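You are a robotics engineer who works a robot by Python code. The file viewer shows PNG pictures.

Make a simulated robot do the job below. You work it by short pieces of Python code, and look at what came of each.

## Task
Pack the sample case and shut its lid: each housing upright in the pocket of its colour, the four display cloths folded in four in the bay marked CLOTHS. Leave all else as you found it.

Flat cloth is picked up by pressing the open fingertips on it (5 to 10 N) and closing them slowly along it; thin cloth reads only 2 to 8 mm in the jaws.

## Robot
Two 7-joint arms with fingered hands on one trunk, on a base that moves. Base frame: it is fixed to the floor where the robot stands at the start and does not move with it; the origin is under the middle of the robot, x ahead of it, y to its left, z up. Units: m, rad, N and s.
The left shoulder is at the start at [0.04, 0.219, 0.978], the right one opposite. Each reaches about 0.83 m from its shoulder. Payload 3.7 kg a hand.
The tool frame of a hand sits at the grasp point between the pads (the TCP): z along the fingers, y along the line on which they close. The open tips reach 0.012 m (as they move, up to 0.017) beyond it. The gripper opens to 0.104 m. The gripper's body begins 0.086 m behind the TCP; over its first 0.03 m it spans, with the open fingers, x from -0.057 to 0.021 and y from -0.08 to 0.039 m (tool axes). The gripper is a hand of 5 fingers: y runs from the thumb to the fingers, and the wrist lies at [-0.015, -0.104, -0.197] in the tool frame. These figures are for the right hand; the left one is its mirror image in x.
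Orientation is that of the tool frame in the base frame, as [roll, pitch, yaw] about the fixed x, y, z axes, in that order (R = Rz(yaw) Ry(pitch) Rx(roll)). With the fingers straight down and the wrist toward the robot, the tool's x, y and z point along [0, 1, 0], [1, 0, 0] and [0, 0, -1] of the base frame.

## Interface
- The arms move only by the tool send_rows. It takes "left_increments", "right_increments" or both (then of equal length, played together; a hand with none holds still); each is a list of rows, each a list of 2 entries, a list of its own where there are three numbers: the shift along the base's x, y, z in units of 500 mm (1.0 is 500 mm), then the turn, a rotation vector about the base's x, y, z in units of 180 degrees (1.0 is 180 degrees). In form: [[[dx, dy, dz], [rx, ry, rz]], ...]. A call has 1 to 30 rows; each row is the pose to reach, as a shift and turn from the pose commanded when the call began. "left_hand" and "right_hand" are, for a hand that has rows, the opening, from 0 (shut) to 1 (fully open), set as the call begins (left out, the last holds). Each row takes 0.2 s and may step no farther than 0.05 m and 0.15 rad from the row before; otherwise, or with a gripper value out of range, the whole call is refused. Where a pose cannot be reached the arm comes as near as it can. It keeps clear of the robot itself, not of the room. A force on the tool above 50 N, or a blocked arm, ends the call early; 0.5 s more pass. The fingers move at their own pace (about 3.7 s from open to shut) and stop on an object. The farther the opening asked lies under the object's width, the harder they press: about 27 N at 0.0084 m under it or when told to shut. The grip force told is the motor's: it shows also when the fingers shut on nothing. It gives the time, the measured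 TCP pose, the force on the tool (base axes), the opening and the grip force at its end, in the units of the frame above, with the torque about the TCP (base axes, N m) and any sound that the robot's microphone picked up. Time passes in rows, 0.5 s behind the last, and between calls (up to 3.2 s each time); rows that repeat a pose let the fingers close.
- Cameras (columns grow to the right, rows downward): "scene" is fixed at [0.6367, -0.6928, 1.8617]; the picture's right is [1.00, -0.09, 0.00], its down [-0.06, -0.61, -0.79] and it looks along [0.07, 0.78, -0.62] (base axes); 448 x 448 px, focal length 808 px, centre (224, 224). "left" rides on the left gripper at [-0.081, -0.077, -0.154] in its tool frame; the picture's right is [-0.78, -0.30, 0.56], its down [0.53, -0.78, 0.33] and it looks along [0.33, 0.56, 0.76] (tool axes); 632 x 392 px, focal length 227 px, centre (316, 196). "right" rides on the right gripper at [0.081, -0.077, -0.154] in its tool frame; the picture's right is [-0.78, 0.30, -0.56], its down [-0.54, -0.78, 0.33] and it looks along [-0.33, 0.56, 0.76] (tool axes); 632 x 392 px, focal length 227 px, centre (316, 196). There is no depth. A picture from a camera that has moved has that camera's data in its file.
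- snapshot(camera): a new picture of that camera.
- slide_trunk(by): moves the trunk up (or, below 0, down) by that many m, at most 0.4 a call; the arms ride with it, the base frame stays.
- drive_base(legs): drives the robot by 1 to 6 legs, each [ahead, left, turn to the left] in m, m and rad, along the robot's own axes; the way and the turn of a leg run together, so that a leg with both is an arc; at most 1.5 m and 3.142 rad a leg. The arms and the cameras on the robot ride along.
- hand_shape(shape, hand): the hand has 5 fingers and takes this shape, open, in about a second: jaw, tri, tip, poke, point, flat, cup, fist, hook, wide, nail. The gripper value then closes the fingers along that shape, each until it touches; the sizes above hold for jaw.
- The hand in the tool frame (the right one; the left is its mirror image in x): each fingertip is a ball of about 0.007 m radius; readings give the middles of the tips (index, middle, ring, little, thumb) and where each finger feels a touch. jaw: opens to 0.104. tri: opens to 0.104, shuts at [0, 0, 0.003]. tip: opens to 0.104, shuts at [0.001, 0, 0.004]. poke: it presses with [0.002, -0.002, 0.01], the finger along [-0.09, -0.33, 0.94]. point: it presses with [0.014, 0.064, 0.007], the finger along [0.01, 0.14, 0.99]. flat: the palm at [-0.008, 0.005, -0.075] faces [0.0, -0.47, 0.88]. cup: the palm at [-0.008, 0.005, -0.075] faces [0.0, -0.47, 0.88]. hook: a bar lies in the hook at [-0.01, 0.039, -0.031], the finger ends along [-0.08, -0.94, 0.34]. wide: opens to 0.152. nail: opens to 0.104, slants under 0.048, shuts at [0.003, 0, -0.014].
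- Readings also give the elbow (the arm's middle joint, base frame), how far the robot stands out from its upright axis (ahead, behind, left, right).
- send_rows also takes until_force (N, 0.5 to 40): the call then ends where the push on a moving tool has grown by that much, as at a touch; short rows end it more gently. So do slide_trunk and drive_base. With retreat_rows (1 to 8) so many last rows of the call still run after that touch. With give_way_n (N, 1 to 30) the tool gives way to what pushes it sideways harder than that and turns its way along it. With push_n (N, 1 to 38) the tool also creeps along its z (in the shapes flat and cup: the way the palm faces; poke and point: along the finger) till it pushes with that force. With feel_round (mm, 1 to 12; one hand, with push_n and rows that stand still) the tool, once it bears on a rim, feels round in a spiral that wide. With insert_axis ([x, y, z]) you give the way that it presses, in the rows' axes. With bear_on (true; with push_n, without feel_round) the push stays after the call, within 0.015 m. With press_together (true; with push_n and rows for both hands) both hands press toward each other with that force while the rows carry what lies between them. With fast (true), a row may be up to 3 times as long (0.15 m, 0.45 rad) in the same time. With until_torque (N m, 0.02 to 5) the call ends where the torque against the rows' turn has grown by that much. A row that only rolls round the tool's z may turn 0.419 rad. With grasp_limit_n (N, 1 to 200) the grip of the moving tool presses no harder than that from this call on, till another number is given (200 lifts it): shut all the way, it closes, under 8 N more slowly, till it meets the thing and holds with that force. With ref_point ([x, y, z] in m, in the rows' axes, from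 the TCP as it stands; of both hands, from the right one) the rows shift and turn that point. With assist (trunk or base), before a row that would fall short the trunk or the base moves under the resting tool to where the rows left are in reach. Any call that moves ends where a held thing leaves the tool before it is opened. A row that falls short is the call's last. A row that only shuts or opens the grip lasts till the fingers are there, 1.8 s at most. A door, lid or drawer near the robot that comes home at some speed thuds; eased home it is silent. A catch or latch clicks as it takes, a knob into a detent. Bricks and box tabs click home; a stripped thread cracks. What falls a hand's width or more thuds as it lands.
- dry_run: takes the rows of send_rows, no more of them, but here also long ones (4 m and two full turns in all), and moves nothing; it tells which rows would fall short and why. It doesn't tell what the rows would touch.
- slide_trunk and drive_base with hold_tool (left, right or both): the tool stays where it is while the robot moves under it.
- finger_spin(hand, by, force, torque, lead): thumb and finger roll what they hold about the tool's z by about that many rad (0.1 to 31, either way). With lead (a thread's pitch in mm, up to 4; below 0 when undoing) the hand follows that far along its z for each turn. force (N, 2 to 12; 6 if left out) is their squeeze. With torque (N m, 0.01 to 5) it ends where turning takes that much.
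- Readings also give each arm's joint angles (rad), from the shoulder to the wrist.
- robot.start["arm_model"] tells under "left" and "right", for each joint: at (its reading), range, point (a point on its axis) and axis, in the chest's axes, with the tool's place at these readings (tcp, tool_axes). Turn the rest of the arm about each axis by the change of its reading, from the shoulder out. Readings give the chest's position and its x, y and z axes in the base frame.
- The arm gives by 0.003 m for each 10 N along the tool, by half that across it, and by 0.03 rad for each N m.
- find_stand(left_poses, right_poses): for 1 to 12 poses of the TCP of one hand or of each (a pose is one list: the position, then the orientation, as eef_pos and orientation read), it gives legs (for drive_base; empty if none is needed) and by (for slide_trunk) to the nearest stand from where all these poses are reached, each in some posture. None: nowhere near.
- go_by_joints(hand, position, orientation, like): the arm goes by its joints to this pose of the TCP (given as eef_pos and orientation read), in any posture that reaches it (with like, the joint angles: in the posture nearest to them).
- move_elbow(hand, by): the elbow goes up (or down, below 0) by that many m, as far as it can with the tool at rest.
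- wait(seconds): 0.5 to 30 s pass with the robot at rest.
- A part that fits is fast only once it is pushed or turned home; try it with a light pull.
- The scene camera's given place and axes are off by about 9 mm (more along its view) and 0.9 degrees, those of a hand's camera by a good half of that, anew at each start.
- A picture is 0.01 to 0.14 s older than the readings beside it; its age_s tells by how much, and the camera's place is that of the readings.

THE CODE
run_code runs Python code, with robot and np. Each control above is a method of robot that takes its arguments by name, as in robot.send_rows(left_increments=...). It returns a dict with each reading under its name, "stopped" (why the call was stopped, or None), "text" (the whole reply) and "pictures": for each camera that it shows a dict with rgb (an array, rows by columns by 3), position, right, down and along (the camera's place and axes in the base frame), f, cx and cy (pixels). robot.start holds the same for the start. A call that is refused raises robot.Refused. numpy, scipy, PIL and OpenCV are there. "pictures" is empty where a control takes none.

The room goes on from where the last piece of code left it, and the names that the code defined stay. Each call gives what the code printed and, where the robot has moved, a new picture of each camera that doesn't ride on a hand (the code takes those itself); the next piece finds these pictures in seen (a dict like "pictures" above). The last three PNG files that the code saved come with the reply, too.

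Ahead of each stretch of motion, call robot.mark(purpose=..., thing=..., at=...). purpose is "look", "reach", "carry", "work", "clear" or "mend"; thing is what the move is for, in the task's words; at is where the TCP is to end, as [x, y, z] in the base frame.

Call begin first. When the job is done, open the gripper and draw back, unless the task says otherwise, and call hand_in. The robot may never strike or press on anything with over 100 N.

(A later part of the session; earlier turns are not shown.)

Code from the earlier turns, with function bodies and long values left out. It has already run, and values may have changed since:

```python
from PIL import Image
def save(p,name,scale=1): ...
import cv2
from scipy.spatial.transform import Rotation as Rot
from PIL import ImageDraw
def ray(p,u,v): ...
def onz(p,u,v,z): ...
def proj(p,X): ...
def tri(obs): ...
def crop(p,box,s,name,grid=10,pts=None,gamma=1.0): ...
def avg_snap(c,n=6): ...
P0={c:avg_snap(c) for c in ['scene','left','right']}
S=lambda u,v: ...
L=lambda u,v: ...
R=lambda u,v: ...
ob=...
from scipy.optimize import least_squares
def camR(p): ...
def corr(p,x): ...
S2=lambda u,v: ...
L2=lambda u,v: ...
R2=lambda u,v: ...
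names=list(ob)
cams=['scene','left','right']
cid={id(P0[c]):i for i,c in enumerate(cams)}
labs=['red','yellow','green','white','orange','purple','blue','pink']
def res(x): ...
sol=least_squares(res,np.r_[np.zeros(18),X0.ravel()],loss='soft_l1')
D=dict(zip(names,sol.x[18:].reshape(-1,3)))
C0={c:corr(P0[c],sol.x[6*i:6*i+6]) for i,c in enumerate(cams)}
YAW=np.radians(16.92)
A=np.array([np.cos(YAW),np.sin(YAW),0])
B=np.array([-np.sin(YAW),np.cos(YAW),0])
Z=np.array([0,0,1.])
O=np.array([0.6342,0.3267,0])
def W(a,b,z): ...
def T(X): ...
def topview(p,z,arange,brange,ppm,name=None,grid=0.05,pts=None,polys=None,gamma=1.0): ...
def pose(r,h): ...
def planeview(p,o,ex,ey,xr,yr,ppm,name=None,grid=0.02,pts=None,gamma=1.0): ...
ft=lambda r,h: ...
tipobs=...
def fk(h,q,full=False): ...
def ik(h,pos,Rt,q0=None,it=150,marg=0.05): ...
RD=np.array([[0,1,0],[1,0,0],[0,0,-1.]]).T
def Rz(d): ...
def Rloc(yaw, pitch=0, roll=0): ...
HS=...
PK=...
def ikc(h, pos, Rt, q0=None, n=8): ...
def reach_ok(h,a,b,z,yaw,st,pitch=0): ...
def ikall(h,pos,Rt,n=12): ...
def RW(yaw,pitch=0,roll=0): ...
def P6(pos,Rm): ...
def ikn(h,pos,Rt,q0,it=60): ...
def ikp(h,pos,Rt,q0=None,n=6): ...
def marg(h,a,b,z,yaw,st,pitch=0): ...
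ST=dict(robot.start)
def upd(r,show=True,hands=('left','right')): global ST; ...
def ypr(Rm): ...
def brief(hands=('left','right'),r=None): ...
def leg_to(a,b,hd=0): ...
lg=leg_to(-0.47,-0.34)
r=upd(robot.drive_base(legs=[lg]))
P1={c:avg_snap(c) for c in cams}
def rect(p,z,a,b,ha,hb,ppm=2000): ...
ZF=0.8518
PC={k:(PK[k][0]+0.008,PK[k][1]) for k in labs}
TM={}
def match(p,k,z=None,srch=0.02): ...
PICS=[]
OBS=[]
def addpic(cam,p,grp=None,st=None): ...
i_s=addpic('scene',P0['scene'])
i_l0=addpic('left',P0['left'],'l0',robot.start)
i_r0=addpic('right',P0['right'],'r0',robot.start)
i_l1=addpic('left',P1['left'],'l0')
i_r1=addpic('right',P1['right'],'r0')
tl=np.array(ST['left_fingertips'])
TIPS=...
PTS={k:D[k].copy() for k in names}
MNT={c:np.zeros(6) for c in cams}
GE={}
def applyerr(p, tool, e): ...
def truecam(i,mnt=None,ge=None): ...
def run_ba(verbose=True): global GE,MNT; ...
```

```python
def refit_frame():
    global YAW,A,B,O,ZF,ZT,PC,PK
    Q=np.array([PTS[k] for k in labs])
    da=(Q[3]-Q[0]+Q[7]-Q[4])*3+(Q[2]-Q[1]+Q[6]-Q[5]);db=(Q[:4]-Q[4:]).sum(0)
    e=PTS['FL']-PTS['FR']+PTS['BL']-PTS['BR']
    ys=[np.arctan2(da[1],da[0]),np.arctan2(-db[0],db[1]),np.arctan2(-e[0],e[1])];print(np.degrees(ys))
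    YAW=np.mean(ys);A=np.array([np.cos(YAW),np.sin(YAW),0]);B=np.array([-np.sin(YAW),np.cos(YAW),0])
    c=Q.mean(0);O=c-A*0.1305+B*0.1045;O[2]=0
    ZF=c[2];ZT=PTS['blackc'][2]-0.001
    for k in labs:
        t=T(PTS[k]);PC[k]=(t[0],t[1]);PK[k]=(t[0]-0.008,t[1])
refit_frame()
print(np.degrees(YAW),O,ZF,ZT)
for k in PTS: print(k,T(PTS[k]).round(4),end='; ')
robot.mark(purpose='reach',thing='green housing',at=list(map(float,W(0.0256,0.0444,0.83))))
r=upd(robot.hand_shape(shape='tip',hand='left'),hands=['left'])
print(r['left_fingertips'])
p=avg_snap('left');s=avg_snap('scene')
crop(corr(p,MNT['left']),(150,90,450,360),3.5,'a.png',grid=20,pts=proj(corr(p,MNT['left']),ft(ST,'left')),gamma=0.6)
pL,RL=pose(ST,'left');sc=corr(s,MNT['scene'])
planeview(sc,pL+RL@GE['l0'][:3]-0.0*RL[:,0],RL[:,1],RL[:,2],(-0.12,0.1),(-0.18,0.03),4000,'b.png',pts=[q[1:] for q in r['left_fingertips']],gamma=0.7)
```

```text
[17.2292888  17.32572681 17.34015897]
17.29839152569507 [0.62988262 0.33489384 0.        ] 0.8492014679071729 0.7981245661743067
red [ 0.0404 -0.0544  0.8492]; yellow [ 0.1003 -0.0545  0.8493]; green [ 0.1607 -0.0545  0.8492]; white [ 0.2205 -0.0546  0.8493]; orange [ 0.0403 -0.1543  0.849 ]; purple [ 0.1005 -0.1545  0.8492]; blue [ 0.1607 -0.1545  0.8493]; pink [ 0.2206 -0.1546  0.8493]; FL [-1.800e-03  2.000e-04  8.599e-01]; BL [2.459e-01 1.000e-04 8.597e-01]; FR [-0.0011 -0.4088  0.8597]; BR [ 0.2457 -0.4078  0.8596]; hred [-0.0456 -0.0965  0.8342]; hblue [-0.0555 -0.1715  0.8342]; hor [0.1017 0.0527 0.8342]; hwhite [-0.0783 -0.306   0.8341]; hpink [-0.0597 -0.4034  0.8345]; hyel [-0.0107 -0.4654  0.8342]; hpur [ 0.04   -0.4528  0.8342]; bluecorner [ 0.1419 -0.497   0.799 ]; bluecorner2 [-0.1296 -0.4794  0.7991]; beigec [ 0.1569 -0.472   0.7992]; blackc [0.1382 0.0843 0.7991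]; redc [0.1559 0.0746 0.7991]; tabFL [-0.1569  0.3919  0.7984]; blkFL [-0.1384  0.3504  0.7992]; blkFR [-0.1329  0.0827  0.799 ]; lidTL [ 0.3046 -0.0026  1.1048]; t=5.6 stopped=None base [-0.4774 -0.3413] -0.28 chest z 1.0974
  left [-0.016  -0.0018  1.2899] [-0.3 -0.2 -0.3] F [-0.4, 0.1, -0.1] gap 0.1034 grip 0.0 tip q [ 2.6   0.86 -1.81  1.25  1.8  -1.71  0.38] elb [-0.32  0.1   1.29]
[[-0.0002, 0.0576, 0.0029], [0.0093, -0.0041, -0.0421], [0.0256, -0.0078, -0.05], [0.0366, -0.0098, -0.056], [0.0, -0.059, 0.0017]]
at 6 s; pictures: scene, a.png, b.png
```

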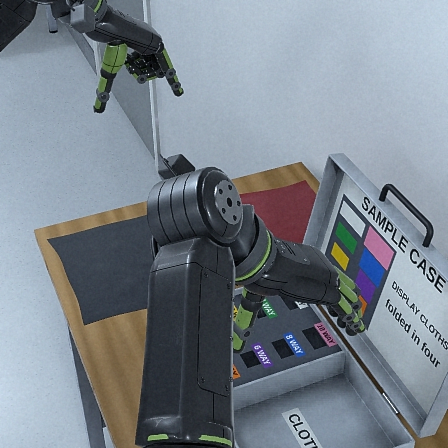

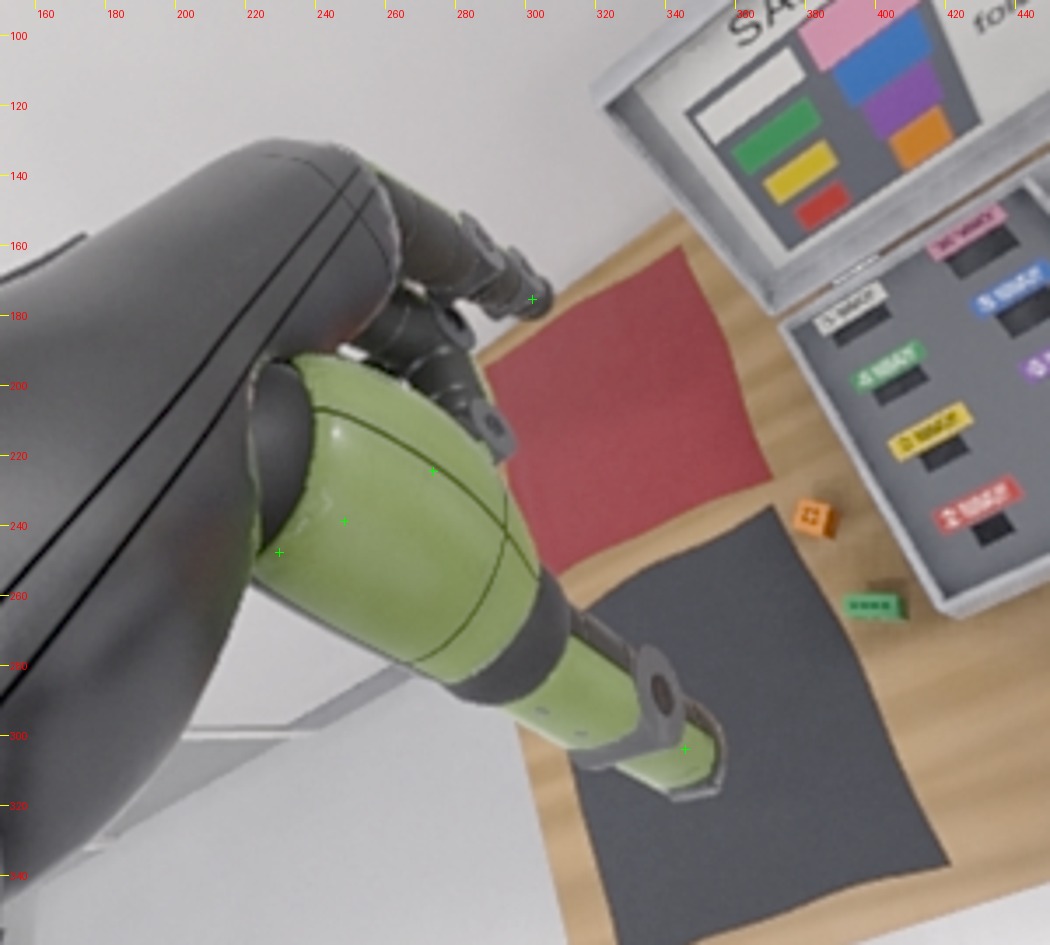

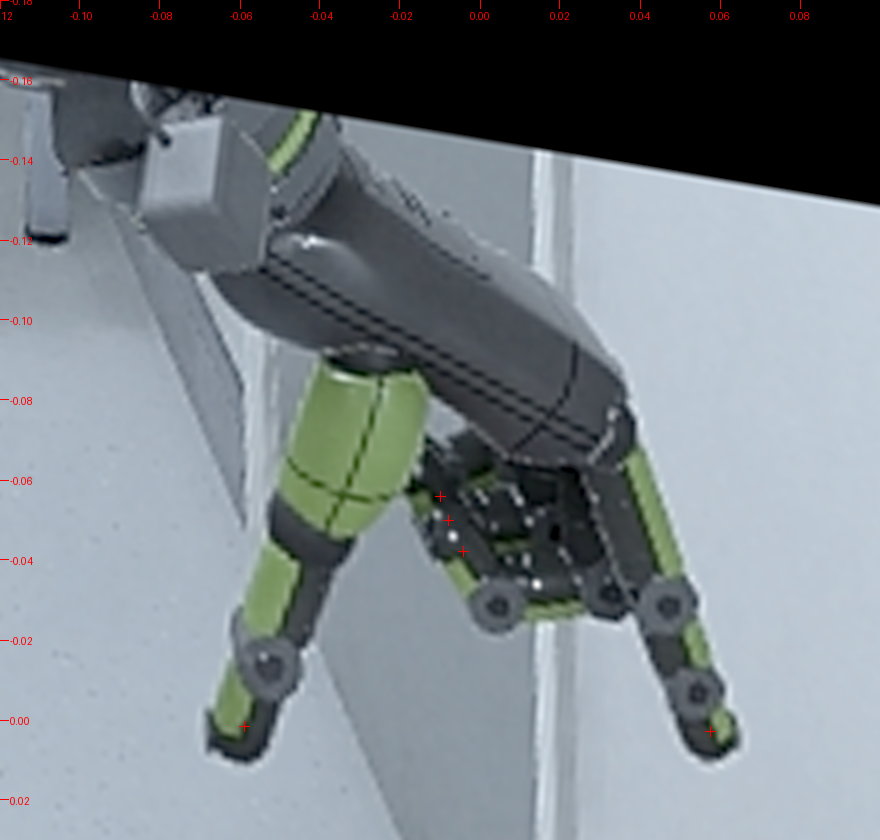

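```python
def dense(wps,rad=0.03,n=24):
    # wps: list of (pos,R); corners rounded
    P_=[np.asarray(w[0],float) for w in wps];R0=wps[0][1]
    V=[np.zeros(3)]
    for w in wps[1:]: V.append(Rot.from_matrix(w[1]@R0.T).as_rotvec())
    Q=[np.r_[p,v*0.33] for p,v in zip(P_,V)]
    out=[Q[0]]
    for i in range(1,len(Q)):
        if i<len(Q)-1:
            d0=np.linalg.norm(Q[i]-Q[i-1]);d1=np.linalg.norm(Q[i+1]-Q[i])
            rr=rad[i-1] if hasattr(rad,'__len__') else rad
            s=Q[i]+(Q[i-1]-Q[i])*min(rr/max(d0,1e-9),0.5);e=Q[i]+(Q[i+1]-Q[i])*min(rr/max(d1,1e-9),0.5)
            out+=[out[-1]+(s-out[-1])*t for t in np.linspace(0,1,n)[1:]]
            out+=[(1-t)**2*s+2*t*(1-t)*Q[i]+t*t*e for t in np.linspace(0,1,n)[1:]]
        else: out+=[out[-1]+(Q[i]-out[-1])*t for t in np.linspace(0,1,n)[1:]]
    out=np.array(out);d=np.diff(out,axis=0)
    s=np.r_[0,np.cumsum(np.maximum(np.linalg.norm(d[:,:3],axis=1),np.linalg.norm(d[:,3:],axis=1))+1e-12)]
    return out,s
def ease(N,ramp=2.0):
    k=np.arange(N)+0.5;v=np.minimum(1,np.minimum(k,N-k)/ramp);return np.cumsum(v)/v.sum(),1/v.sum()
def plan(goals,v=0.042,rad=0.03,N=None,ramp=2.0):
    ds={h:dense([pose(ST,h)]+list(w),rad) for h,w in goals.items()}
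    Lm=max(d[1][-1] for d in ds.values())
    if N is None:
        N=1
        while ease(N,ramp)[1]*Lm>v: N+=1
    u=ease(N,ramp)[0];rows={}
    for h,(o,s) in ds.items():
        q=np.stack([np.interp(u*s[-1],s,o[:,j]) for j in range(6)],1)
        rows[h+'_increments']=[[((x[:3]-o[0,:3])/0.5).tolist(),(x[3:]/0.33/np.pi).tolist()] for x in q]
    return rows
def go(goals,v=0.042,rad=0.03,N=None,hold=0,dry=False,show=True,ramp=2.0,**kw):
    rows=plan(goals,v,rad,N,ramp)
    for k in rows: rows[k]+=[rows[k][-1]]*hold
    if dry:
        r=robot.dry_run(**rows);print(len(next(iter(rows.values()))),'rows:',r['text']);return r
    r=robot.send_rows(**rows,**kw);return upd(r,show,hands=list(goals))
def G(a,b,z,yaw=0,pitch=0,roll=0): return (W(a,b,z),RW(yaw,pitch,roll))
def mark(p,t,g): robot.mark(purpose=p,thing=t,at=[float(x) for x in (g[0] if isinstance(g,tuple) else g)])
gl=[G(0.0256,0.0444,0.93,-23),G(0.0256,0.0444,0.872,-23)];gr=[G(-0.03,-0.70,1.02,0)]
go({'left':gl,'right':gr},dry=True)
```

```text
13 rows: every row is in reach
left fingertips at the last pose, as now bent (base frame): [[0.698, 0.378, 0.87], [0.638, 0.393, 0.915], [0.635, 0.409, 0.924], [0.635, 0.42, 0.929], [0.582, 0.389, 0.871]]
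right fingertips at the last pose, as now bent (base frame): [[0.863, -0.321, 1.018], [0.868, -0.337, 1.017], [0.874, -0.353, 1.021], [0.876, -0.368, 1.04], [0.753, -0.361, 1.019]]
at 6 s; pictures: scene
```

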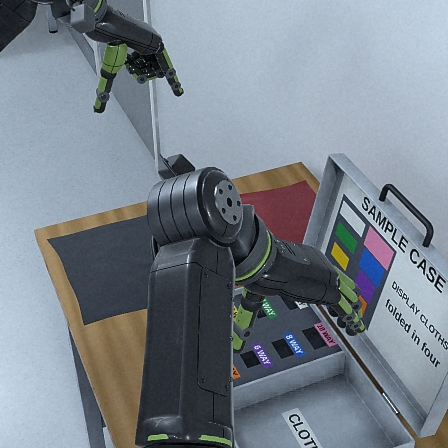

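```python
mark('reach','green housing',gl[-1])
r=go({'left':gl,'right':gr},left_hand=0.35,right_hand=0.6)
print(ST['left_fingertips'])
def look(h='left',n=4):
    p=avg_snap(h,n);q=corr(p,MNT[h]);q['raw']=p;q['st']=dict(ST);return q
def box(a,b,yaw,l,w,z0,z1):
    c,s=np.cos(np.radians(yaw)),np.sin(np.radians(yaw))
    return np.array([W(a+c*y-s*x,b+s*y+c*x,z) for z in(z0,z1) for x,y in((l/2,-w/2),(l/2,w/2),(-l/2,w/2),(-l/2,-w/2))])
pl=look()
print([(k,round(m[1],2),(np.array(m[2])*1000).round(1).tolist()) for k in labs for m in [match(pl,k)] if m])
save(pl,'a.png',2)
crop(pl,(250,150,400,300),6,'b.png',pts=list(proj(pl,ft(ST,'left')[[0,4]]))+list(proj(pl,box(*HS['green'],0.0385,0.0145,ZT,0.8342))),gamma=0.7)
```

```text
t=9.3 stopped=None base [-0.4774 -0.3413] -0.28 chest z 1.0968
  left [0.0245 0.0433 0.8736] [-22.9  -0.   -0.2] F [-0.2, 0.2, -0.2] gap 0.033 grip 0.0 tip q [ 1.95  1.33 -2.11  1.72  1.67 -0.75 -0.06] elb [-0.34  0.18  1.12]
  right [-0.0314 -0.7014  1.0209] [ 0.   0.  -0.1] F [-0.1, 0.0, 0.0] gap 0.0627 grip 0.0 jaw q [ 2.    1.4  -1.62  2.02 -1.72  1.35 -2.5 ] elb [-0.37 -0.87  1.13]
    left joints allow a turn about the tool's z of : [2.618, -3.142]
    right joints allow a turn about the tool's z of : [2.967, -0.349]
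[[-0.0004, 0.0255, 0.0032], [0.0093, -0.0034, -0.0466], [0.025, -0.0074, -0.0546], [0.0371, -0.0079, -0.0618], [-0.0004, -0.0257, 0.0025]]
[('red', 0.97, [2.9, -0.9]), ('yellow', 0.96, [3.6, -0.8]), ('green', 0.97, [4.0, -0.8]), ('white', 0.93, [4.4, -1.0]), ('purple', 0.98, [3.7, -1.9]), ('blue', 0.97, [4.3, -1.8]), ('pink', 0.95, [4.8, -1.8])]
at 9 s; pictures: scene, a.png, b.png
```

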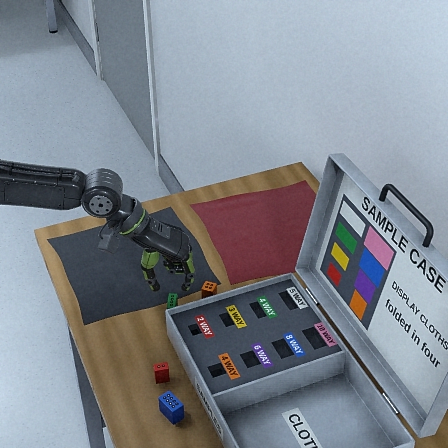

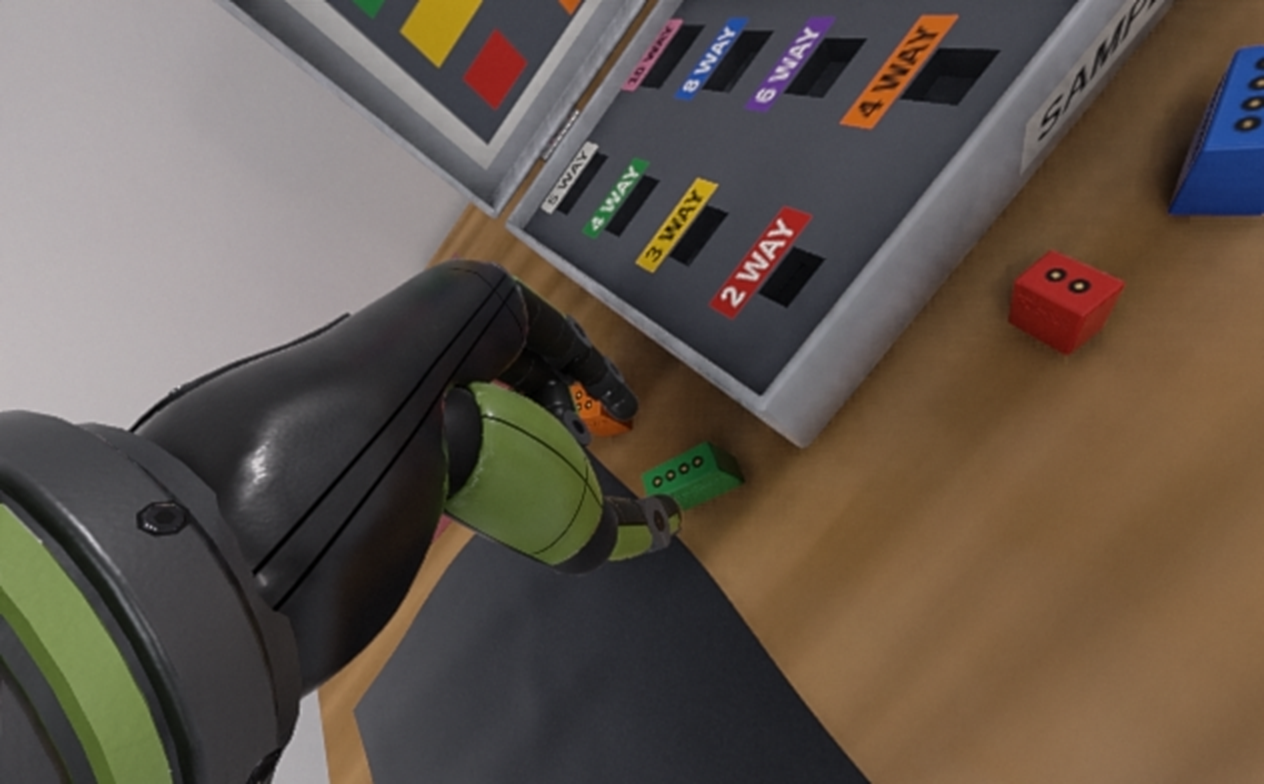

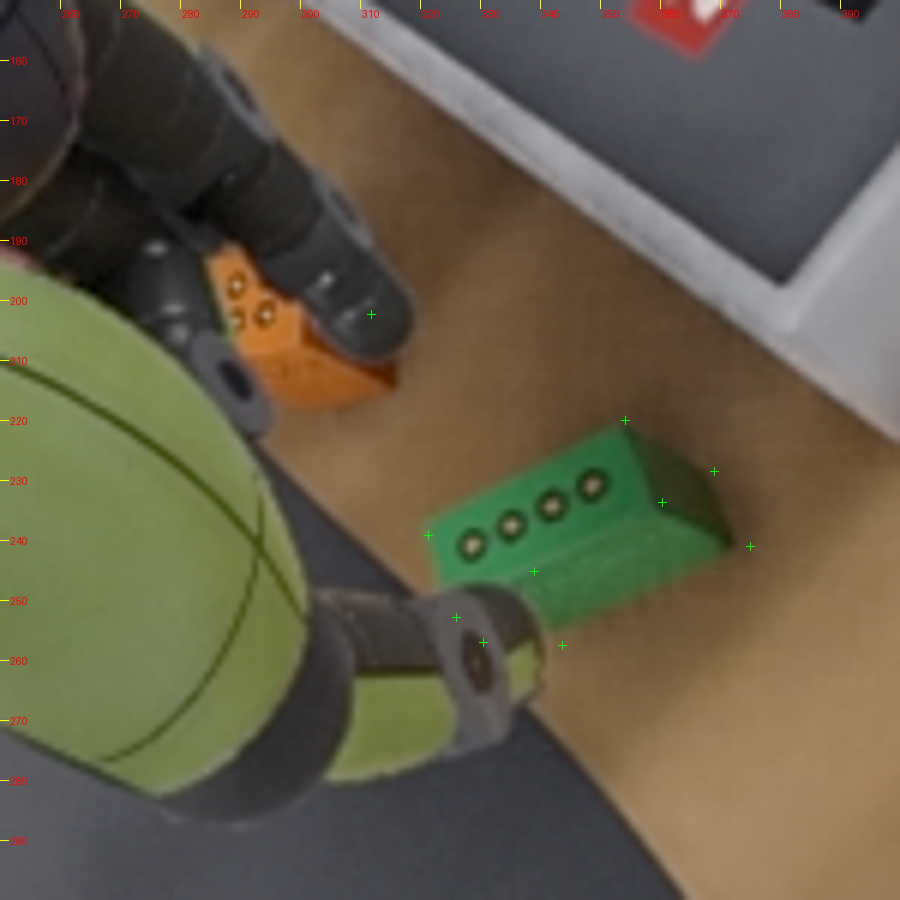

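```python
def add_labels(i,q,thr=0.9,sig=0.3):
    out=[]
    for k in labs:
        m=match(q,k)
        if m and m[1]>thr: OBS.append((i,k,*m[0],sig));out.append(k)
    return out
i2=addpic('left',pl['raw'],'l2');print(add_labels(i2,pl))
tl=np.array(ST['left_fingertips'])
TIPS.append((i2,'l2',pose(ST,'left'),tl[0],250+368/6,150+316/6,0.8))
TIPS.append((i2,'l2',pose(ST,'left'),tl[4],250+490/6,150+640/6,2.0))
OBS+=[(i2,'hred',(1054+1079)/4,(275+286)/4,0.5),(i2,'FL',762/2,415/2,1.0),(i2,'BL',507/2,228/2,0.7),(i2,'hor',250+250/6,150+305/6,1.5)]
s=avg_snap('scene');crop(corr(s,MNT['scene']),(130,230,230,330),9,'c.png',pts=proj(corr(s,MNT['scene']),ft(ST,'left')[[0,4]]),gamma=0.7)
run_ba();refit_frame()
for k in ['hred','hblue','FL','BL','blackc','red','pink']: print(k,T(PTS[k]).round(4),end='; ')
q=truecam(i2)
topview(q,ZF,(-0.01,0.26),(-0.22,0.01),4000,'a.png',grid=0.01,gamma=0.7,pts=[PK[k] for k in labs])
crop(q,(490,10,632,200),6,'b.png',gamma=0.8)
```

```text
['red', 'yellow', 'green', 'white', 'purple', 'blue', 'pink']
cost 53.71869590500401 322
scene [  0.9  -6.3   5.8 -10.1   1.1   9.9]
left [-0.3  8.9  6.  -9.5 -8.2 -4.3]
right [-1.8 -1.1 -6.1  4.7 -3.4 -1. ]
l0 [-0.6 -0.   0.8 -3.3  0.1 -3.5]
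l2 [-0.2 -1.4  0.6  0.2  1.5 -0.5]
r0 [ 0.6 -0.9 -1.1 -0.2  0.7 -2.6]
tip 1 [1.4 1.2];tip 1 [-0.  -0.2];tip 1 [0.7 2.1];tip 1 [-2.2 -3.3];tip 2 [0.1 0.3];tip 2 [ 0.8 -0.1];tip 2 [-0.1  1.1];tip 2 [-0.7 -1. ];tip 0 [-0.3 -0.1];tip 0 [ 0.3 -0.9];tip 0 [-1.3  0.4];tip 0 [-0.3 -0.4];tip 5 [ 0.4 -0.2];tip 5 [-1.4  0.5];
[17.27564369 17.39194622 17.39913943]
hred [-0.0453 -0.096   0.8344]; hblue [-0.0553 -0.1713  0.8346]; FL [-1.700e-03  6.000e-04  8.599e-01]; BL [2.462e-01 6.000e-04 8.596e-01]; blackc [0.1384 0.0844 0.7998]; red [ 0.0404 -0.0544  0.8502]; pink [ 0.2206 -0.1546  0.8501];
at 9 s; pictures: c.png, a.png, b.png
```

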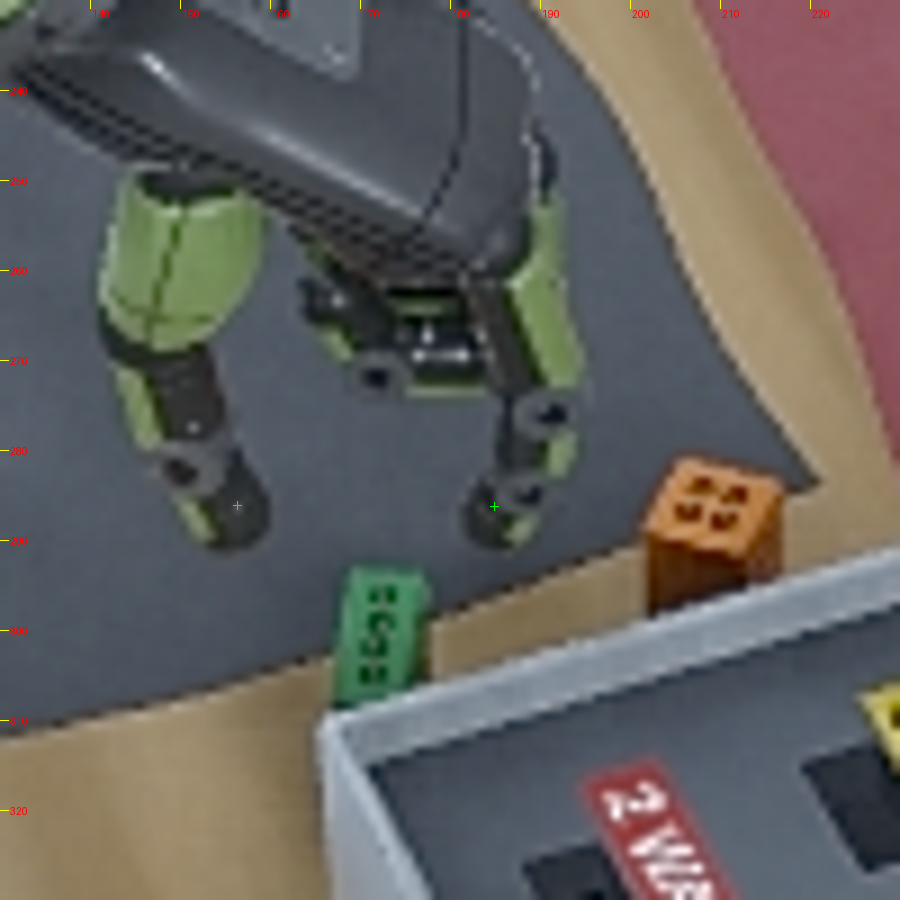

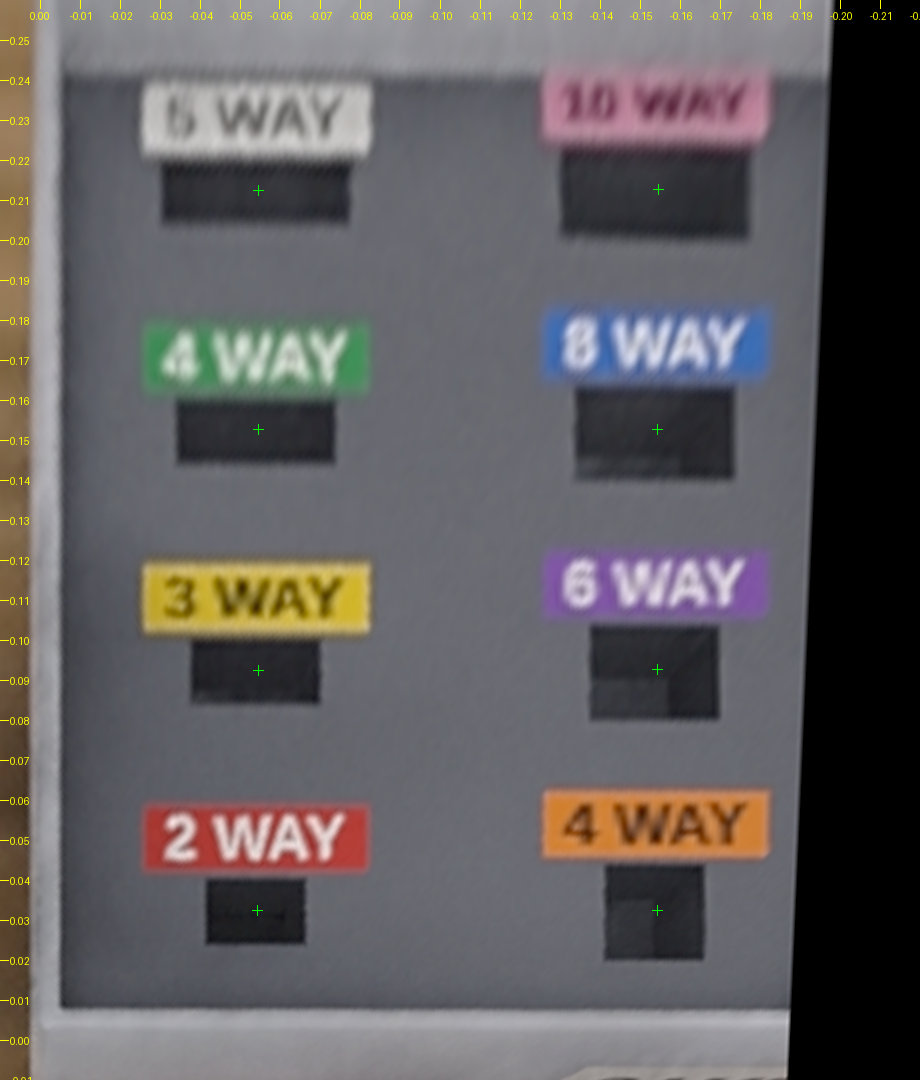

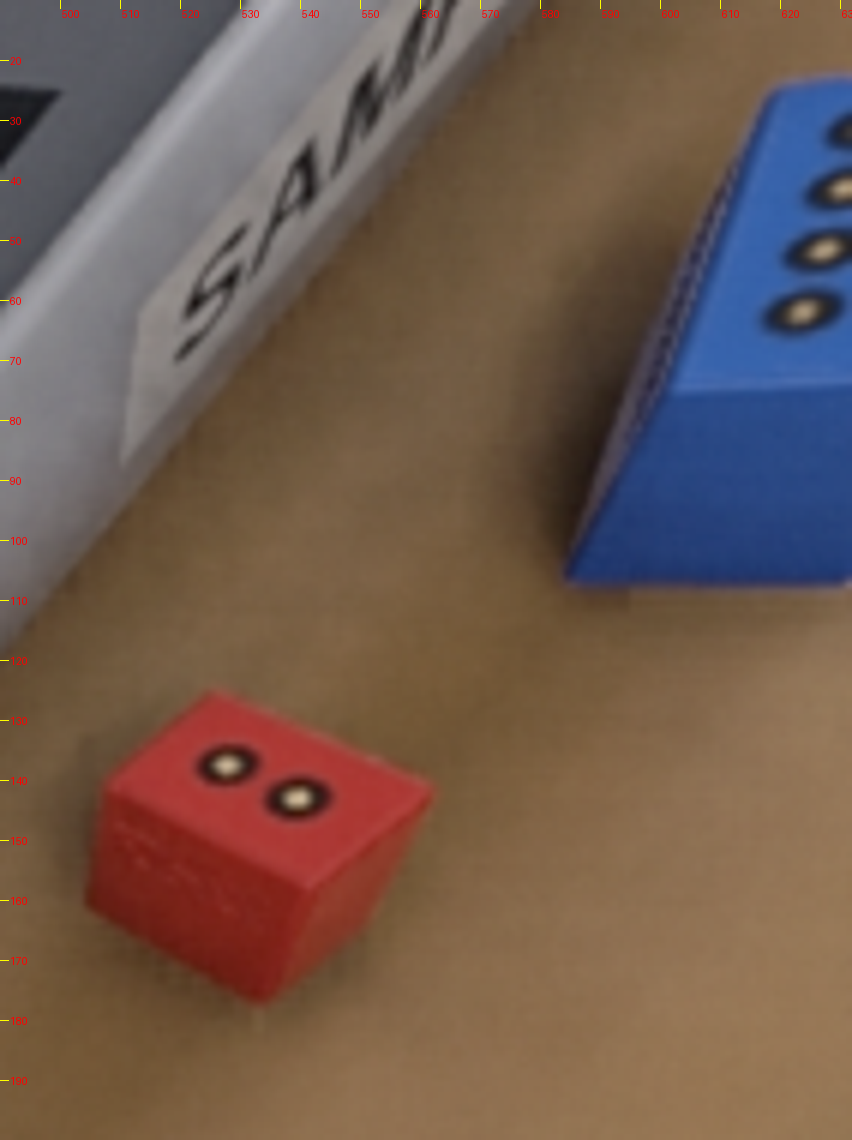

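```python
cs=np.array([(213,690),(436,790),(307,890),(104,785),(86,905),(262,1006)])/6+[490,10]
tp=np.array([T(onz(q,u,v,0.8344)) for u,v in cs[:4]]);print(tp.round(4),[round(np.linalg.norm(tp[i]-tp[i-1]),4) for i in range(4)])
for i,j in((3,4),(2,5)):
    print(least_squares(lambda z:proj(q,W(tp[i,0],tp[i,1],z[0]))-cs[j],[0.8]).x)
def pins(q,a,b,yaw,n,rows,z,ppm=4000,pitch=0.0075,srch=0.006):
    im,ok=rect(q,z,a,b,0.035,0.035,ppm);g=im.mean(2)
    return im
ZH=0.8344
im=topview(q,ZH,(0.0,0.05),(0.015,0.075),12000,'a.png',grid=0.005,gamma=0.7)
im=topview(q,ZH,(-0.07,-0.02),(-0.125,-0.065),12000,'b.png',grid=0.005,gamma=0.7)
```

```text
[[-0.0357 -0.1045  0.8344]
 [-0.0584 -0.1004  0.8344]
 [-0.0556 -0.0859  0.8344]
 [-0.0333 -0.09    0.8344]] [np.float64(0.0147), np.float64(0.0231), np.float64(0.0148), np.float64(0.0226)]
[0.80260874]
[0.80276106]
at 9 s; pictures: a.png, b.png
```

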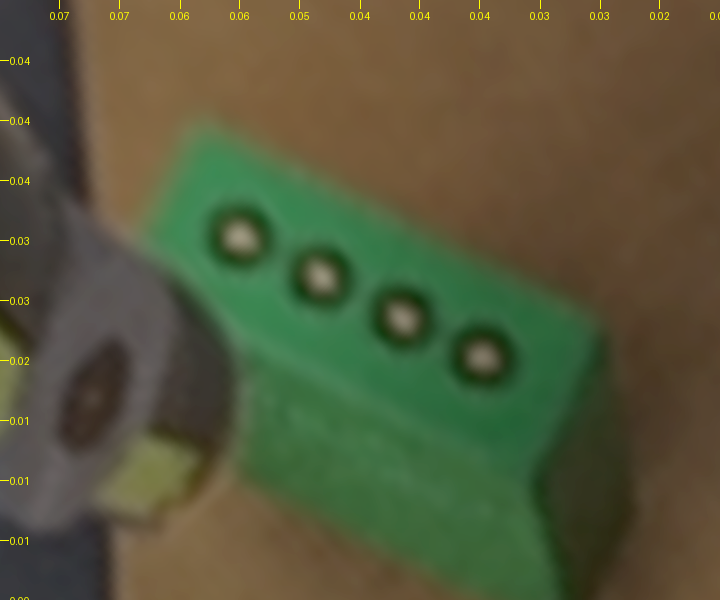

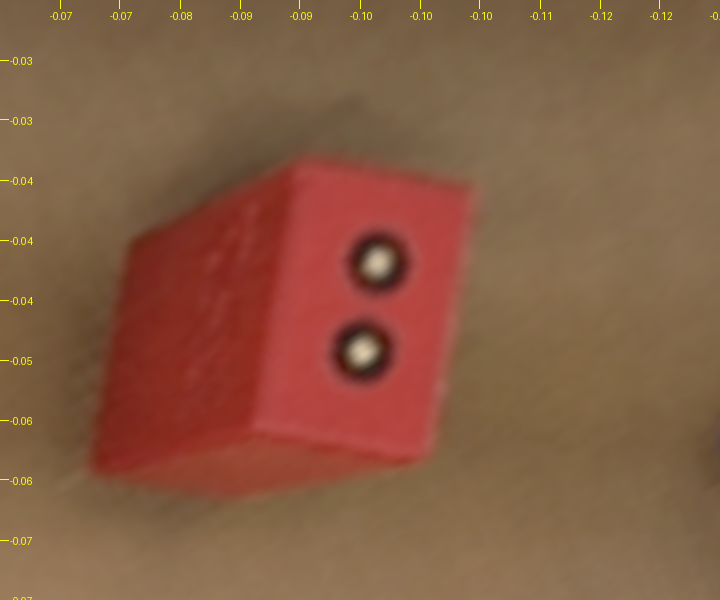

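```python
from scipy.ndimage import map_coordinates
NP={'red':(2,1),'yellow':(3,1),'green':(4,1),'white':(5,1),'orange':(2,2),'purple':(3,2),'blue':(4,2),'pink':(5,2)}
DIM={k:(0.0075*n+0.0075,0.0075*r+0.007,0.032) for k,(n,r) in NP.items()}
def pinloc(k):
    n,r=NP[k];return np.array([((i-(n-1)/2)*0.0075,(j-(r-1)/2)*0.0075) for j in range(r) for i in range(n)])
def findpins(q,k,a,b,yaw,z,srch=0.007,dy=10,thr=0.55):
    ppm=5000;hs=0.036
    im,ok=rect(q,z,a,b,hs,hs,ppm);g=im.mean(2)
    rr=np.hypot(*np.mgrid[-17:18,-17:18])/ppm
    t=np.where(rr<0.0011,0.9,np.where(rr<0.0026,0.1,0.6)).astype(np.float32);t=cv2.GaussianBlur(t,(0,0),2.2)
    c=np.pad(cv2.matchTemplate(g,t,cv2.TM_CCOEFF_NORMED),17)
    pl_=pinloc(k);best=(-9,)
    n=int(srch*ppm);di,dj=np.mgrid[-n:n+1,-n:n+1];c0=hs*ppm-0.5
    cp=np.clip(c,0,1)**2
    for y in yaw+np.arange(-dy,dy+.1,1.0):
        cc,s=np.cos(np.radians(y)),np.sin(np.radians(y))
        da=cc*pl_[:,1]-s*pl_[:,0];db=s*pl_[:,1]+cc*pl_[:,0]
        sc=sum(map_coordinates(cp,[c0+di-x*ppm,c0+dj-w*ppm],order=1) for x,w in zip(da,db))
        i=np.unravel_index(sc.argmax(),sc.shape)
        if sc[i]>best[0]: best=(sc[i],y,c0+di[i]-da*ppm,c0+dj[i]-db*ppm)
    out=[]
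    for m,(i,j) in enumerate(zip(best[2],best[3])):
        i,j=int(round(i)),int(round(j));w=c[i-5:i+6,j-5:j+6];u=np.unravel_index(w.argmax(),w.shape);i+=u[0]-5;j+=u[1]-5
        if c[i,j]<thr or min(u)==0 or max(u)==10: continue
        fi=i+0.5*(c[i-1,j]-c[i+1,j])/(c[i-1,j]-2*c[i,j]+c[i+1,j]);fj=j+0.5*(c[i,j-1]-c[i,j+1])/(c[i,j-1]-2*c[i,j]+c[i,j+1])
        out.append((m,a-(fi-c0)/ppm,b-(fj-c0)/ppm,c[i,j]))
    out=np.array(out)
    if len(out)<2: return None,out
    idx=out[:,0].astype(int)
    def f(x):
        cc,s=np.cos(np.radians(x[2])),np.sin(np.radians(x[2]));P_=pl_[idx]
        return np.r_[x[0]+cc*P_[:,1]-s*P_[:,0]-out[:,1],x[1]+s*P_[:,1]+cc*P_[:,0]-out[:,2]]*1000
    s=least_squares(f,[a,b,best[1]],x_scale=[.001,.001,1])
    print('  pins',k,len(out),'/',len(pl_),'pose',s.x.round(4),'rms mm',np.sqrt(np.mean(s.fun**2)).round(2),'ncc',out[:,3].round(2))
    return s.x,out
def locate(q,h='left',e0=None,thr=0.88,skip=()):
    # posture error of this picture from the labels
    tool=pose(q['st'],h);ob_=[(k,m[0]) for k in labs if k not in skip for m in [match(q,k,srch=0.012)] if m and m[1]>thr]
    e0=np.zeros(6) if e0 is None else e0
    def f(e):
        c=applyerr(q,tool,e)
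        return np.r_[np.concatenate([(proj(c,PTS[k])-uv)/0.3 for k,uv in ob_]+[np.zeros(0)]),(e-e0)/[.002,.002,.002,.004,.004,.004]]
    s=least_squares(f,e0,x_scale=0.002,loss='soft_l1',f_scale=2)
    c=applyerr(q,tool,s.x);c['e']=s.x;c['ob']=ob_
    c['tool']=(tool[0]+tool[1]@s.x[:3],tool[1]@Rot.from_rotvec(s.x[3:]).as_matrix())
    print('  located with',[k for k,_ in ob_],'e',(s.x*1000).round(1),'res',(np.abs(s.fun[:-6]).max()*0.3).round(2) if ob_ else None,'true tool',T(c['tool'][0]).round(4),ypr(c['tool'][1]).round(1))
    return c
def told(g,e):
    Rm=g[1]@Rot.from_rotvec(-e[3:]).as_matrix();return (g[0]-Rm@e[:3],Rm)
pl=look();c=locate(pl)
x,_=findpins(c,'green',*HS['green'],ZH);HS['green']=tuple(x)
xr,_=findpins(c,'red',HS['red'][0],HS['red'][1],-100,ZH)
g=told(G(x[0],x[1],0.830,x[2]),c['e'])
mark('reach','green housing',g)
r=go({'left':[g]},v=0.02,until_force=6)
```

```text
located with ['red', 'yellow', 'green', 'white', 'purple', 'blue', 'pink'] e [-0.1 -1.4  0.7  0.   0.8 -0.3] res 0.07 true tool [0.0231 0.0436 0.8729] [-22.9  -0.   -0.2]
  pins green 4 / 4 pose [ 2.51000e-02  4.49000e-02 -2.64623e+01] rms mm 0.03 ncc [0.88 0.86 0.88 0.84]
  pins red 2 / 2 pose [-4.56000e-02 -9.58000e-02 -9.98616e+01] rms mm 0.0 ncc [0.93 0.94]
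t=11.6 stopped=None base [-0.4777 -0.3409] -0.34 chest z 1.0968
  left [0.0272 0.044  0.8306] [-26.3   0.    0. ] F [0.0, 0.1, -0.2] gap 0.033 grip 0.0 tip q [ 1.83  1.3  -2.11  1.66  1.74 -0.64 -0.2 ] elb [-0.33  0.18  1.11]
    left joints allow a turn about the tool's z of : [2.618, -3.142]
at 12 s; pictures: scene
```

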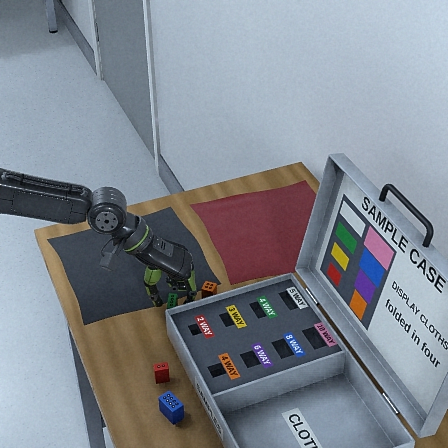

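```python
ZERO=[[0,0,0],[0,0,0]]
def grip(h,val,n=1,**kw):
    r=robot.send_rows(**{h+'_increments':[ZERO]*n,h+'_hand':val},**kw);return upd(r,hands=[h])
pl=look();c=locate(pl,e0=c['e']);x,_=findpins(c,'green',*HS['green'],ZH)
def showbox(c,k,a,b,yaw,zt,name,s=7,extra=[]):
    bx=box(a,b,yaw,DIM[k][0],DIM[k][1],zt-0.0328,zt-0.0008);uv=proj(c,bx);m=uv.mean(0).astype(int)
    crop(c,(m[0]-55,m[1]-55,m[0]+55,m[1]+55),s,name,pts=list(uv)+list(extra),gamma=0.7)
showbox(c,'green',*x,ZH,'a.png')
r=grip('left',0.0,grasp_limit_n=12);print(r['text'])
pl=look();c=locate(pl,e0=c['e']);x,_=findpins(c,'green',*HS['green'],ZH)
showbox(c,'green',*(x if x is not None else HS['green']),ZH,'b.png')
```

```text
located with ['red', 'yellow', 'green', 'white'] e [ 0.2 -1.7  0.6 -0.5  1.  -0.3] res 0.05 true tool [0.0258 0.0449 0.83  ] [-26.3   0.1   0.1]
  pins green 4 / 4 pose [ 2.50000e-02  4.49000e-02 -2.63883e+01] rms mm 0.03 ncc [0.75 0.76 0.77 0.82]
t=13.3 stopped=None base [-0.4777 -0.3409] -0.34 chest z 1.0968
  left [0.0271 0.0441 0.8306] [-26.3   0.    0. ] F [-0.2, 0.1, -0.1] gap 0.011 grip 11.7 tip q [ 1.83  1.3  -2.11  1.66  1.74 -0.64 -0.2 ] elb [-0.33  0.18  1.11]
    left_mean force : [-0.16, 0.1, -0.02]
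    left_touch : [[-0.001, 0.0082, 0.0032], None, None, None, [-0.0006, -0.0079, 0.002]]
    right_mean force : [-0.11, -0.02, 0.02]
    left joints allow a turn about the tool's z of : [2.618, -3.142]
time_s: 13.3
left_eef_pos: [0.6426, 0.3852, 0.8306]
left_orientation: [3.141, 0.0, 1.415]
left_contact_force: [-0.2, 0.1, -0.1]
left_mean force: [-0.16, 0.1, -0.02]
left_wrist_torque: [-0.02, -0.03, 0.0]
left_finger_gap: 0.011
left_gripper_force: 11.7
left_shape: tip
left_fingertips: [[-0.0013, 0.012, 0.0037], [0.0098, -0.0041, -0.0528], [0.025, -0.0073, -0.0613], [0.037, -0.0077, -0.0668], [0.0, -0.0124, 0.0036]]
left_touch: [[-0.001, 0.0082, 0.0032], -, -, -, [-0.0006, -0.0079, 0.002]]
left_joint angles: [1.827, 1.299, -2.11, 1.658, 1.738, -0.635, -0.195]
left_elbow: [0.2601, 0.406, 1.113]
right_eef_pos: [0.8087, -0.3441, 1.0208]
right_orientation: [-3.142, 0.002, 1.873]
right_contact_force: [-0.1, -0.1, 0.1]
right_mean force: [-0.11, -0.02, 0.02]
right_wrist_torque: [0.01, -0.01, 0.0]
right_finger_gap: 0.0627
right_gripper_force: 0.1
right_shape: jaw
right_fingertips: [[0.0058, 0.0381, 0.0044], [-0.0106, 0.0382, 0.0035], [-0.0274, 0.0387, -0.0002], [-0.0413, 0.0415, -0.0122], [0.0005, -0.0389, 0.0032]]
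right_joint angles: [2.0, 1.398, -1.618, 2.025, -1.723, 1.353, -2.501]
right_elbow: [0.537, -0.606, 1.127]
left joints allow a turn about the tool's z of: [2.618, -3.142]
trunk travel left (down, up): [-0.335, 0.136]
robot x, y, heading: [0.2756, -0.1329, 0.297]
stands out: [0.55, 0.38, 0.58, 0.59]
chest position: [0.2793, -0.1324, 1.0968]
chest axes: [[0.9557, 0.2945, -0.0009], [-0.2945, 0.9557, -0.0002], [0.0009, 0.0004, 1.0]]
  located with ['red', 'yellow', 'green', 'white'] e [ 0.2 -1.7  0.6 -0.7  1.  -0.3] res 0.04 true tool [0.0257 0.045  0.83  ] [-26.3   0.1   0.1]
  pins green 4 / 4 pose [ 2.77000e-02  4.38000e-02 -2.97621e+01] rms mm 0.02 ncc [0.85 0.73 0.79 0.9 ]
at 13 s; pictures: scene, a.png, b.png
```

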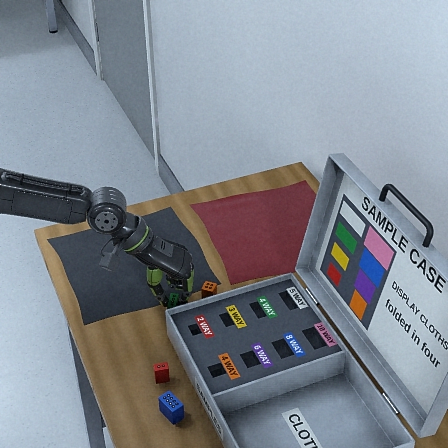

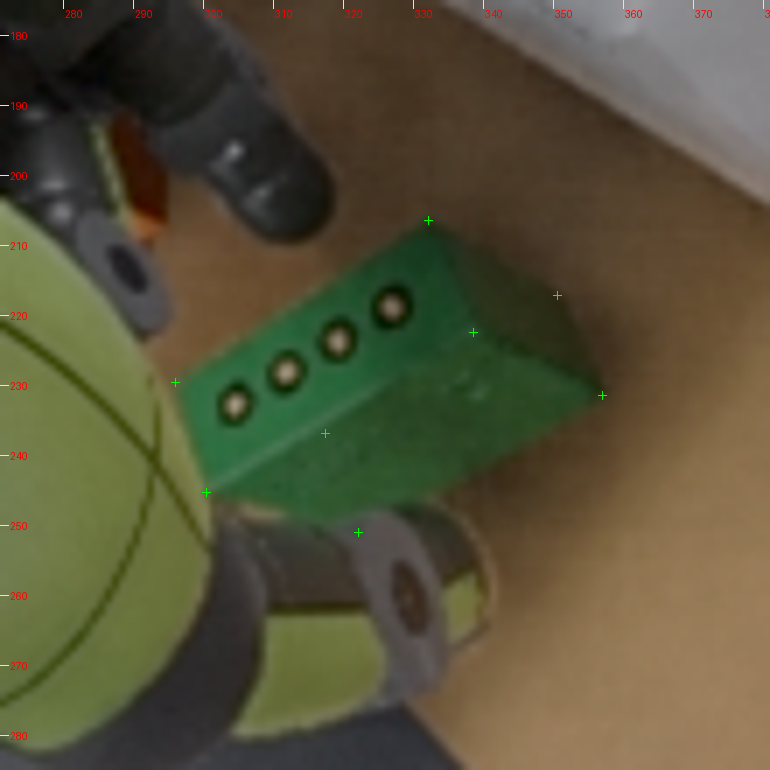

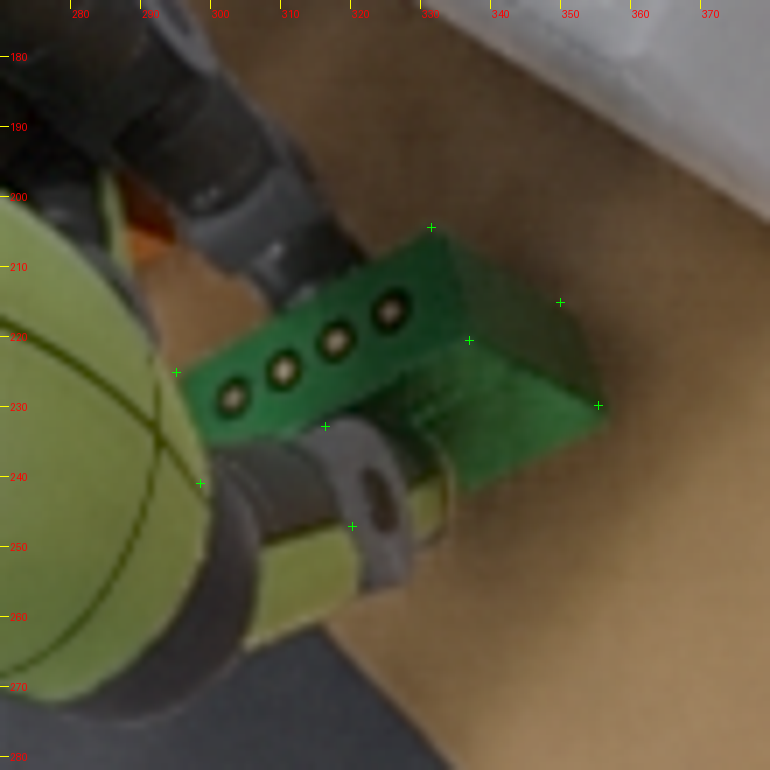

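```python
# housing frame: x along length (left), y across, z down (like the tool), origin at the top-face centre
def hpose(a,b,yaw,ztop): return (W(a,b,ztop),RW(yaw))
def hcorn(k):
    l,w,h=DIM[k];return np.array([(x*l/2,y*w/2,z) for z in(0,h) for x,y in((1,-1),(1,1),(-1,1),(-1,-1))])
FACES=[((0,1,2,3),(0,0,-1)),((4,5,6,7),(0,0,1)),((0,1,5,4),(1,0,0)),((1,2,6,5),(0,1,0)),((2,3,7,6),(-1,0,0)),((3,0,4,7),(0,-1,0))]
def vis_edges(c,k,hp):
    C=hcorn(k);cam=hp[1].T@(c['position']-hp[0]);cnt={}
    for f,n in FACES:
        v=cam-C[f[0]]
        if np.dot(n,v)/np.linalg.norm(v)>0.05:
            for i in range(4): e=tuple(sorted((f[i],f[(i+1)%4])));cnt[e]=cnt.get(e,0)+1
    return cnt
def samp(img,uv): return np.stack([map_coordinates(img[...,j],[uv[...,1]-.5,uv[...,0]-.5],order=3 ,prefilter=False) for j in range(3)],-1)
PINZ=-0.0008
def fit_housing(c,k,hp,name=None,zsig=0.0005,use_pins=True,rng_px=(3,2,1.5,1.2),zmax=None,tsig=0.1):
    img=c['rgb'].astype(float);C=hcorn(k);PL=np.c_[pinloc(k),np.full(len(pinloc(k)),PINZ)]
    t=T(hp[0]);pobs=[]
    if use_pins:
        x,out=findpins(c,k,t[0],t[1],ypr(hp[1])[0],t[2]-PINZ)
        for m,a,b,_ in out: pobs.append((int(m),proj(c,W(a,b,t[2]-PINZ))))
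        if x is not None: hp=(W(x[0],x[1],t[2]),Rz(x[2]-ypr(hp[1])[0])@hp[1])
    hp0=hp
    col=np.median(samp(img,proj(c,hp[0]+np.array([(sx*(DIM[k][0]/2-.0025),sy*(DIM[k][1]/2-.002),0) for sx in(-1,-.5,0,.5,1) for sy in(-1,1)])@hp[1].T)),0)
    chroma=lambda v:v/(v.sum(-1,keepdims=True)+6)
    def mk(x): return (hp0[0]+x[:3],Rot.from_rotvec(x[3:]).as_matrix()@hp0[1])
    x=np.zeros(6)
    for rp in rng_px:
        hp=mk(x);E=[];cen=proj(c,hp[0]+hp[1]@C.mean(0))
        for (i,j),cn in vis_edges(c,k,hp).items():
            if cn==2: continue
            u0,u1=proj(c,hp[0]+C[[i,j]]@hp[1].T);Ln=np.linalg.norm(u1-u0)
            if Ln<5: continue
            nrm=np.array([(u1-u0)[1],-(u1-u0)[0]])/Ln
            if nrm@((u0+u1)/2-cen)<0: nrm=-nrm
            for s in np.linspace(0,1,int(Ln/1.5)+2)[1:-1]:
                if min(s,1-s)*Ln<1.5: continue
                X=C[i]+(C[j]-C[i])*s;Xw=hp[0]+hp[1]@X
                if zmax is not None and Xw[2]<zmax: continue
                u=proj(c,Xw);ds=np.arange(-rp-2.5,rp+2.51,0.25)
                pr=samp(img,u+ds[:,None]*nrm);g=np.linalg.norm(pr[2:]-pr[:-2],axis=1);dd=ds[1:-1]
                g2=np.where(np.abs(dd)<=rp,g,0);m=g2.argmax()
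                if g[m]<2.0 or g[m]<g[m-1] or g[m]<g[m+1]: continue
                ins=pr[max(m+1-7,0)];outs=pr[min(m+1+7,len(pr)-1)]
                if k!='white':
                    ref=np.linalg.norm(chroma(col)-1/3)
                    if np.linalg.norm(chroma(ins)-chroma(col))>0.6*ref or np.linalg.norm(chroma(outs)-chroma(col))<0.45*ref: continue
                elif ins.mean()<0.4*col.mean(): continue
                off=dd[m]+0.125*(g[m-1]-g[m+1])/(g[m-1]-2*g[m]+g[m+1]-1e-9)
                E.append((X,u+off*nrm,nrm))
        EX=np.array([e[0] for e in E]);EU=np.array([e[1] for e in E]);EN=np.array([e[2] for e in E])
        def f(x):
            h=mk(x);r=[((proj(c,h[0]+EX@h[1].T)-EU)*EN).sum(1)/0.4]
            r+=[(proj(c,h[0]+h[1]@PL[m])-uv)/0.2 for m,uv in pobs]
            r+=[[x[2]/zsig],x[3:5]/tsig,x[:2]/0.02,[x[5]/0.3]];return np.concatenate(r)
        s=least_squares(f,x,loss='cauchy',f_scale=1.5,x_scale=[.001]*3+[.03]*3);x=s.x
    hp=mk(x)
    print('  fit',k,'top',T(hp[0]).round(4),'bottom',T(hp[0]+hp[1][:,2]*0.032).round(4),'ypr',ypr(hp[1]).round(1),'edges',len(E),'rms px',(0.4*np.sqrt(np.mean(s.fun[:len(E)]**2))).round(2))
    if name: drawfit(c,k,hp,name,EU)
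    return hp
def pocket_poly(k):
    l,w=DIM[k][0]+0.0022,DIM[k][1]+0.0016;return box(*PK[k],0,l,w,ZF,ZF)[:4]
def drawfit(c,k,hp,name,EU=(),sc=8,half=50):
    C=hcorn(k);uv=proj(c,hp[0]+C@hp[1].T);m=uv.mean(0).astype(int);bx=(m[0]-half,m[1]-half,m[0]+half,m[1]+half)
    a=(255*(c['rgb']/255.)**0.65).astype(np.uint8)
    im=Image.fromarray(a).crop(bx).resize((2*half*sc,2*half*sc),Image.BICUBIC);d=ImageDraw.Draw(im);f=lambda u:((u[0]-bx[0])*sc,(u[1]-bx[1])*sc)
    for (i,j) in vis_edges(c,k,hp): d.line([f(uv[i]),f(uv[j])],fill=(255,255,255) if k!='white' else (255,0,255))
    for u in EU: x,y=f(u);d.ellipse([x-1.5,y-1.5,x+1.5,y+1.5],fill=(255,0,0) if k!='red' else (0,0,255))
    pp=proj(c,pocket_poly(k));d.line([f(u) for u in list(pp)+[pp[0]]],fill=(0,255,255))
    im.save(name)
for k in labs: PK[k]=(PC[k][0]-0.0083,PC[k][1]+0.0004)
hp=fit_housing(c,'green',hpose(*x,ZH+PINZ),'a.png')
def inhand(c,hp): tp,tR=c['tool'];return (tR.T@(hp[0]-tp),tR.T@hp[1])
ih=inhand(c,hp);print(ih[0].round(4),Rot.from_matrix(ih[1]).as_rotvec(degrees=True).round(1))
```

```text
pins green 4 / 4 pose [ 2.77000e-02  4.38000e-02 -2.97488e+01] rms mm 0.02 ncc [0.85 0.73 0.8  0.9 ]
  fit green top [0.0274 0.0437 0.8341] bottom [0.0246 0.0446 0.8022] ypr [-29.9  -5.2  -1.1] edges 46 rms px 0.37
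[-0.0004  0.0021 -0.0041] [ 5.3 -1.   3.6]
at 13 s; pictures: a.png
```

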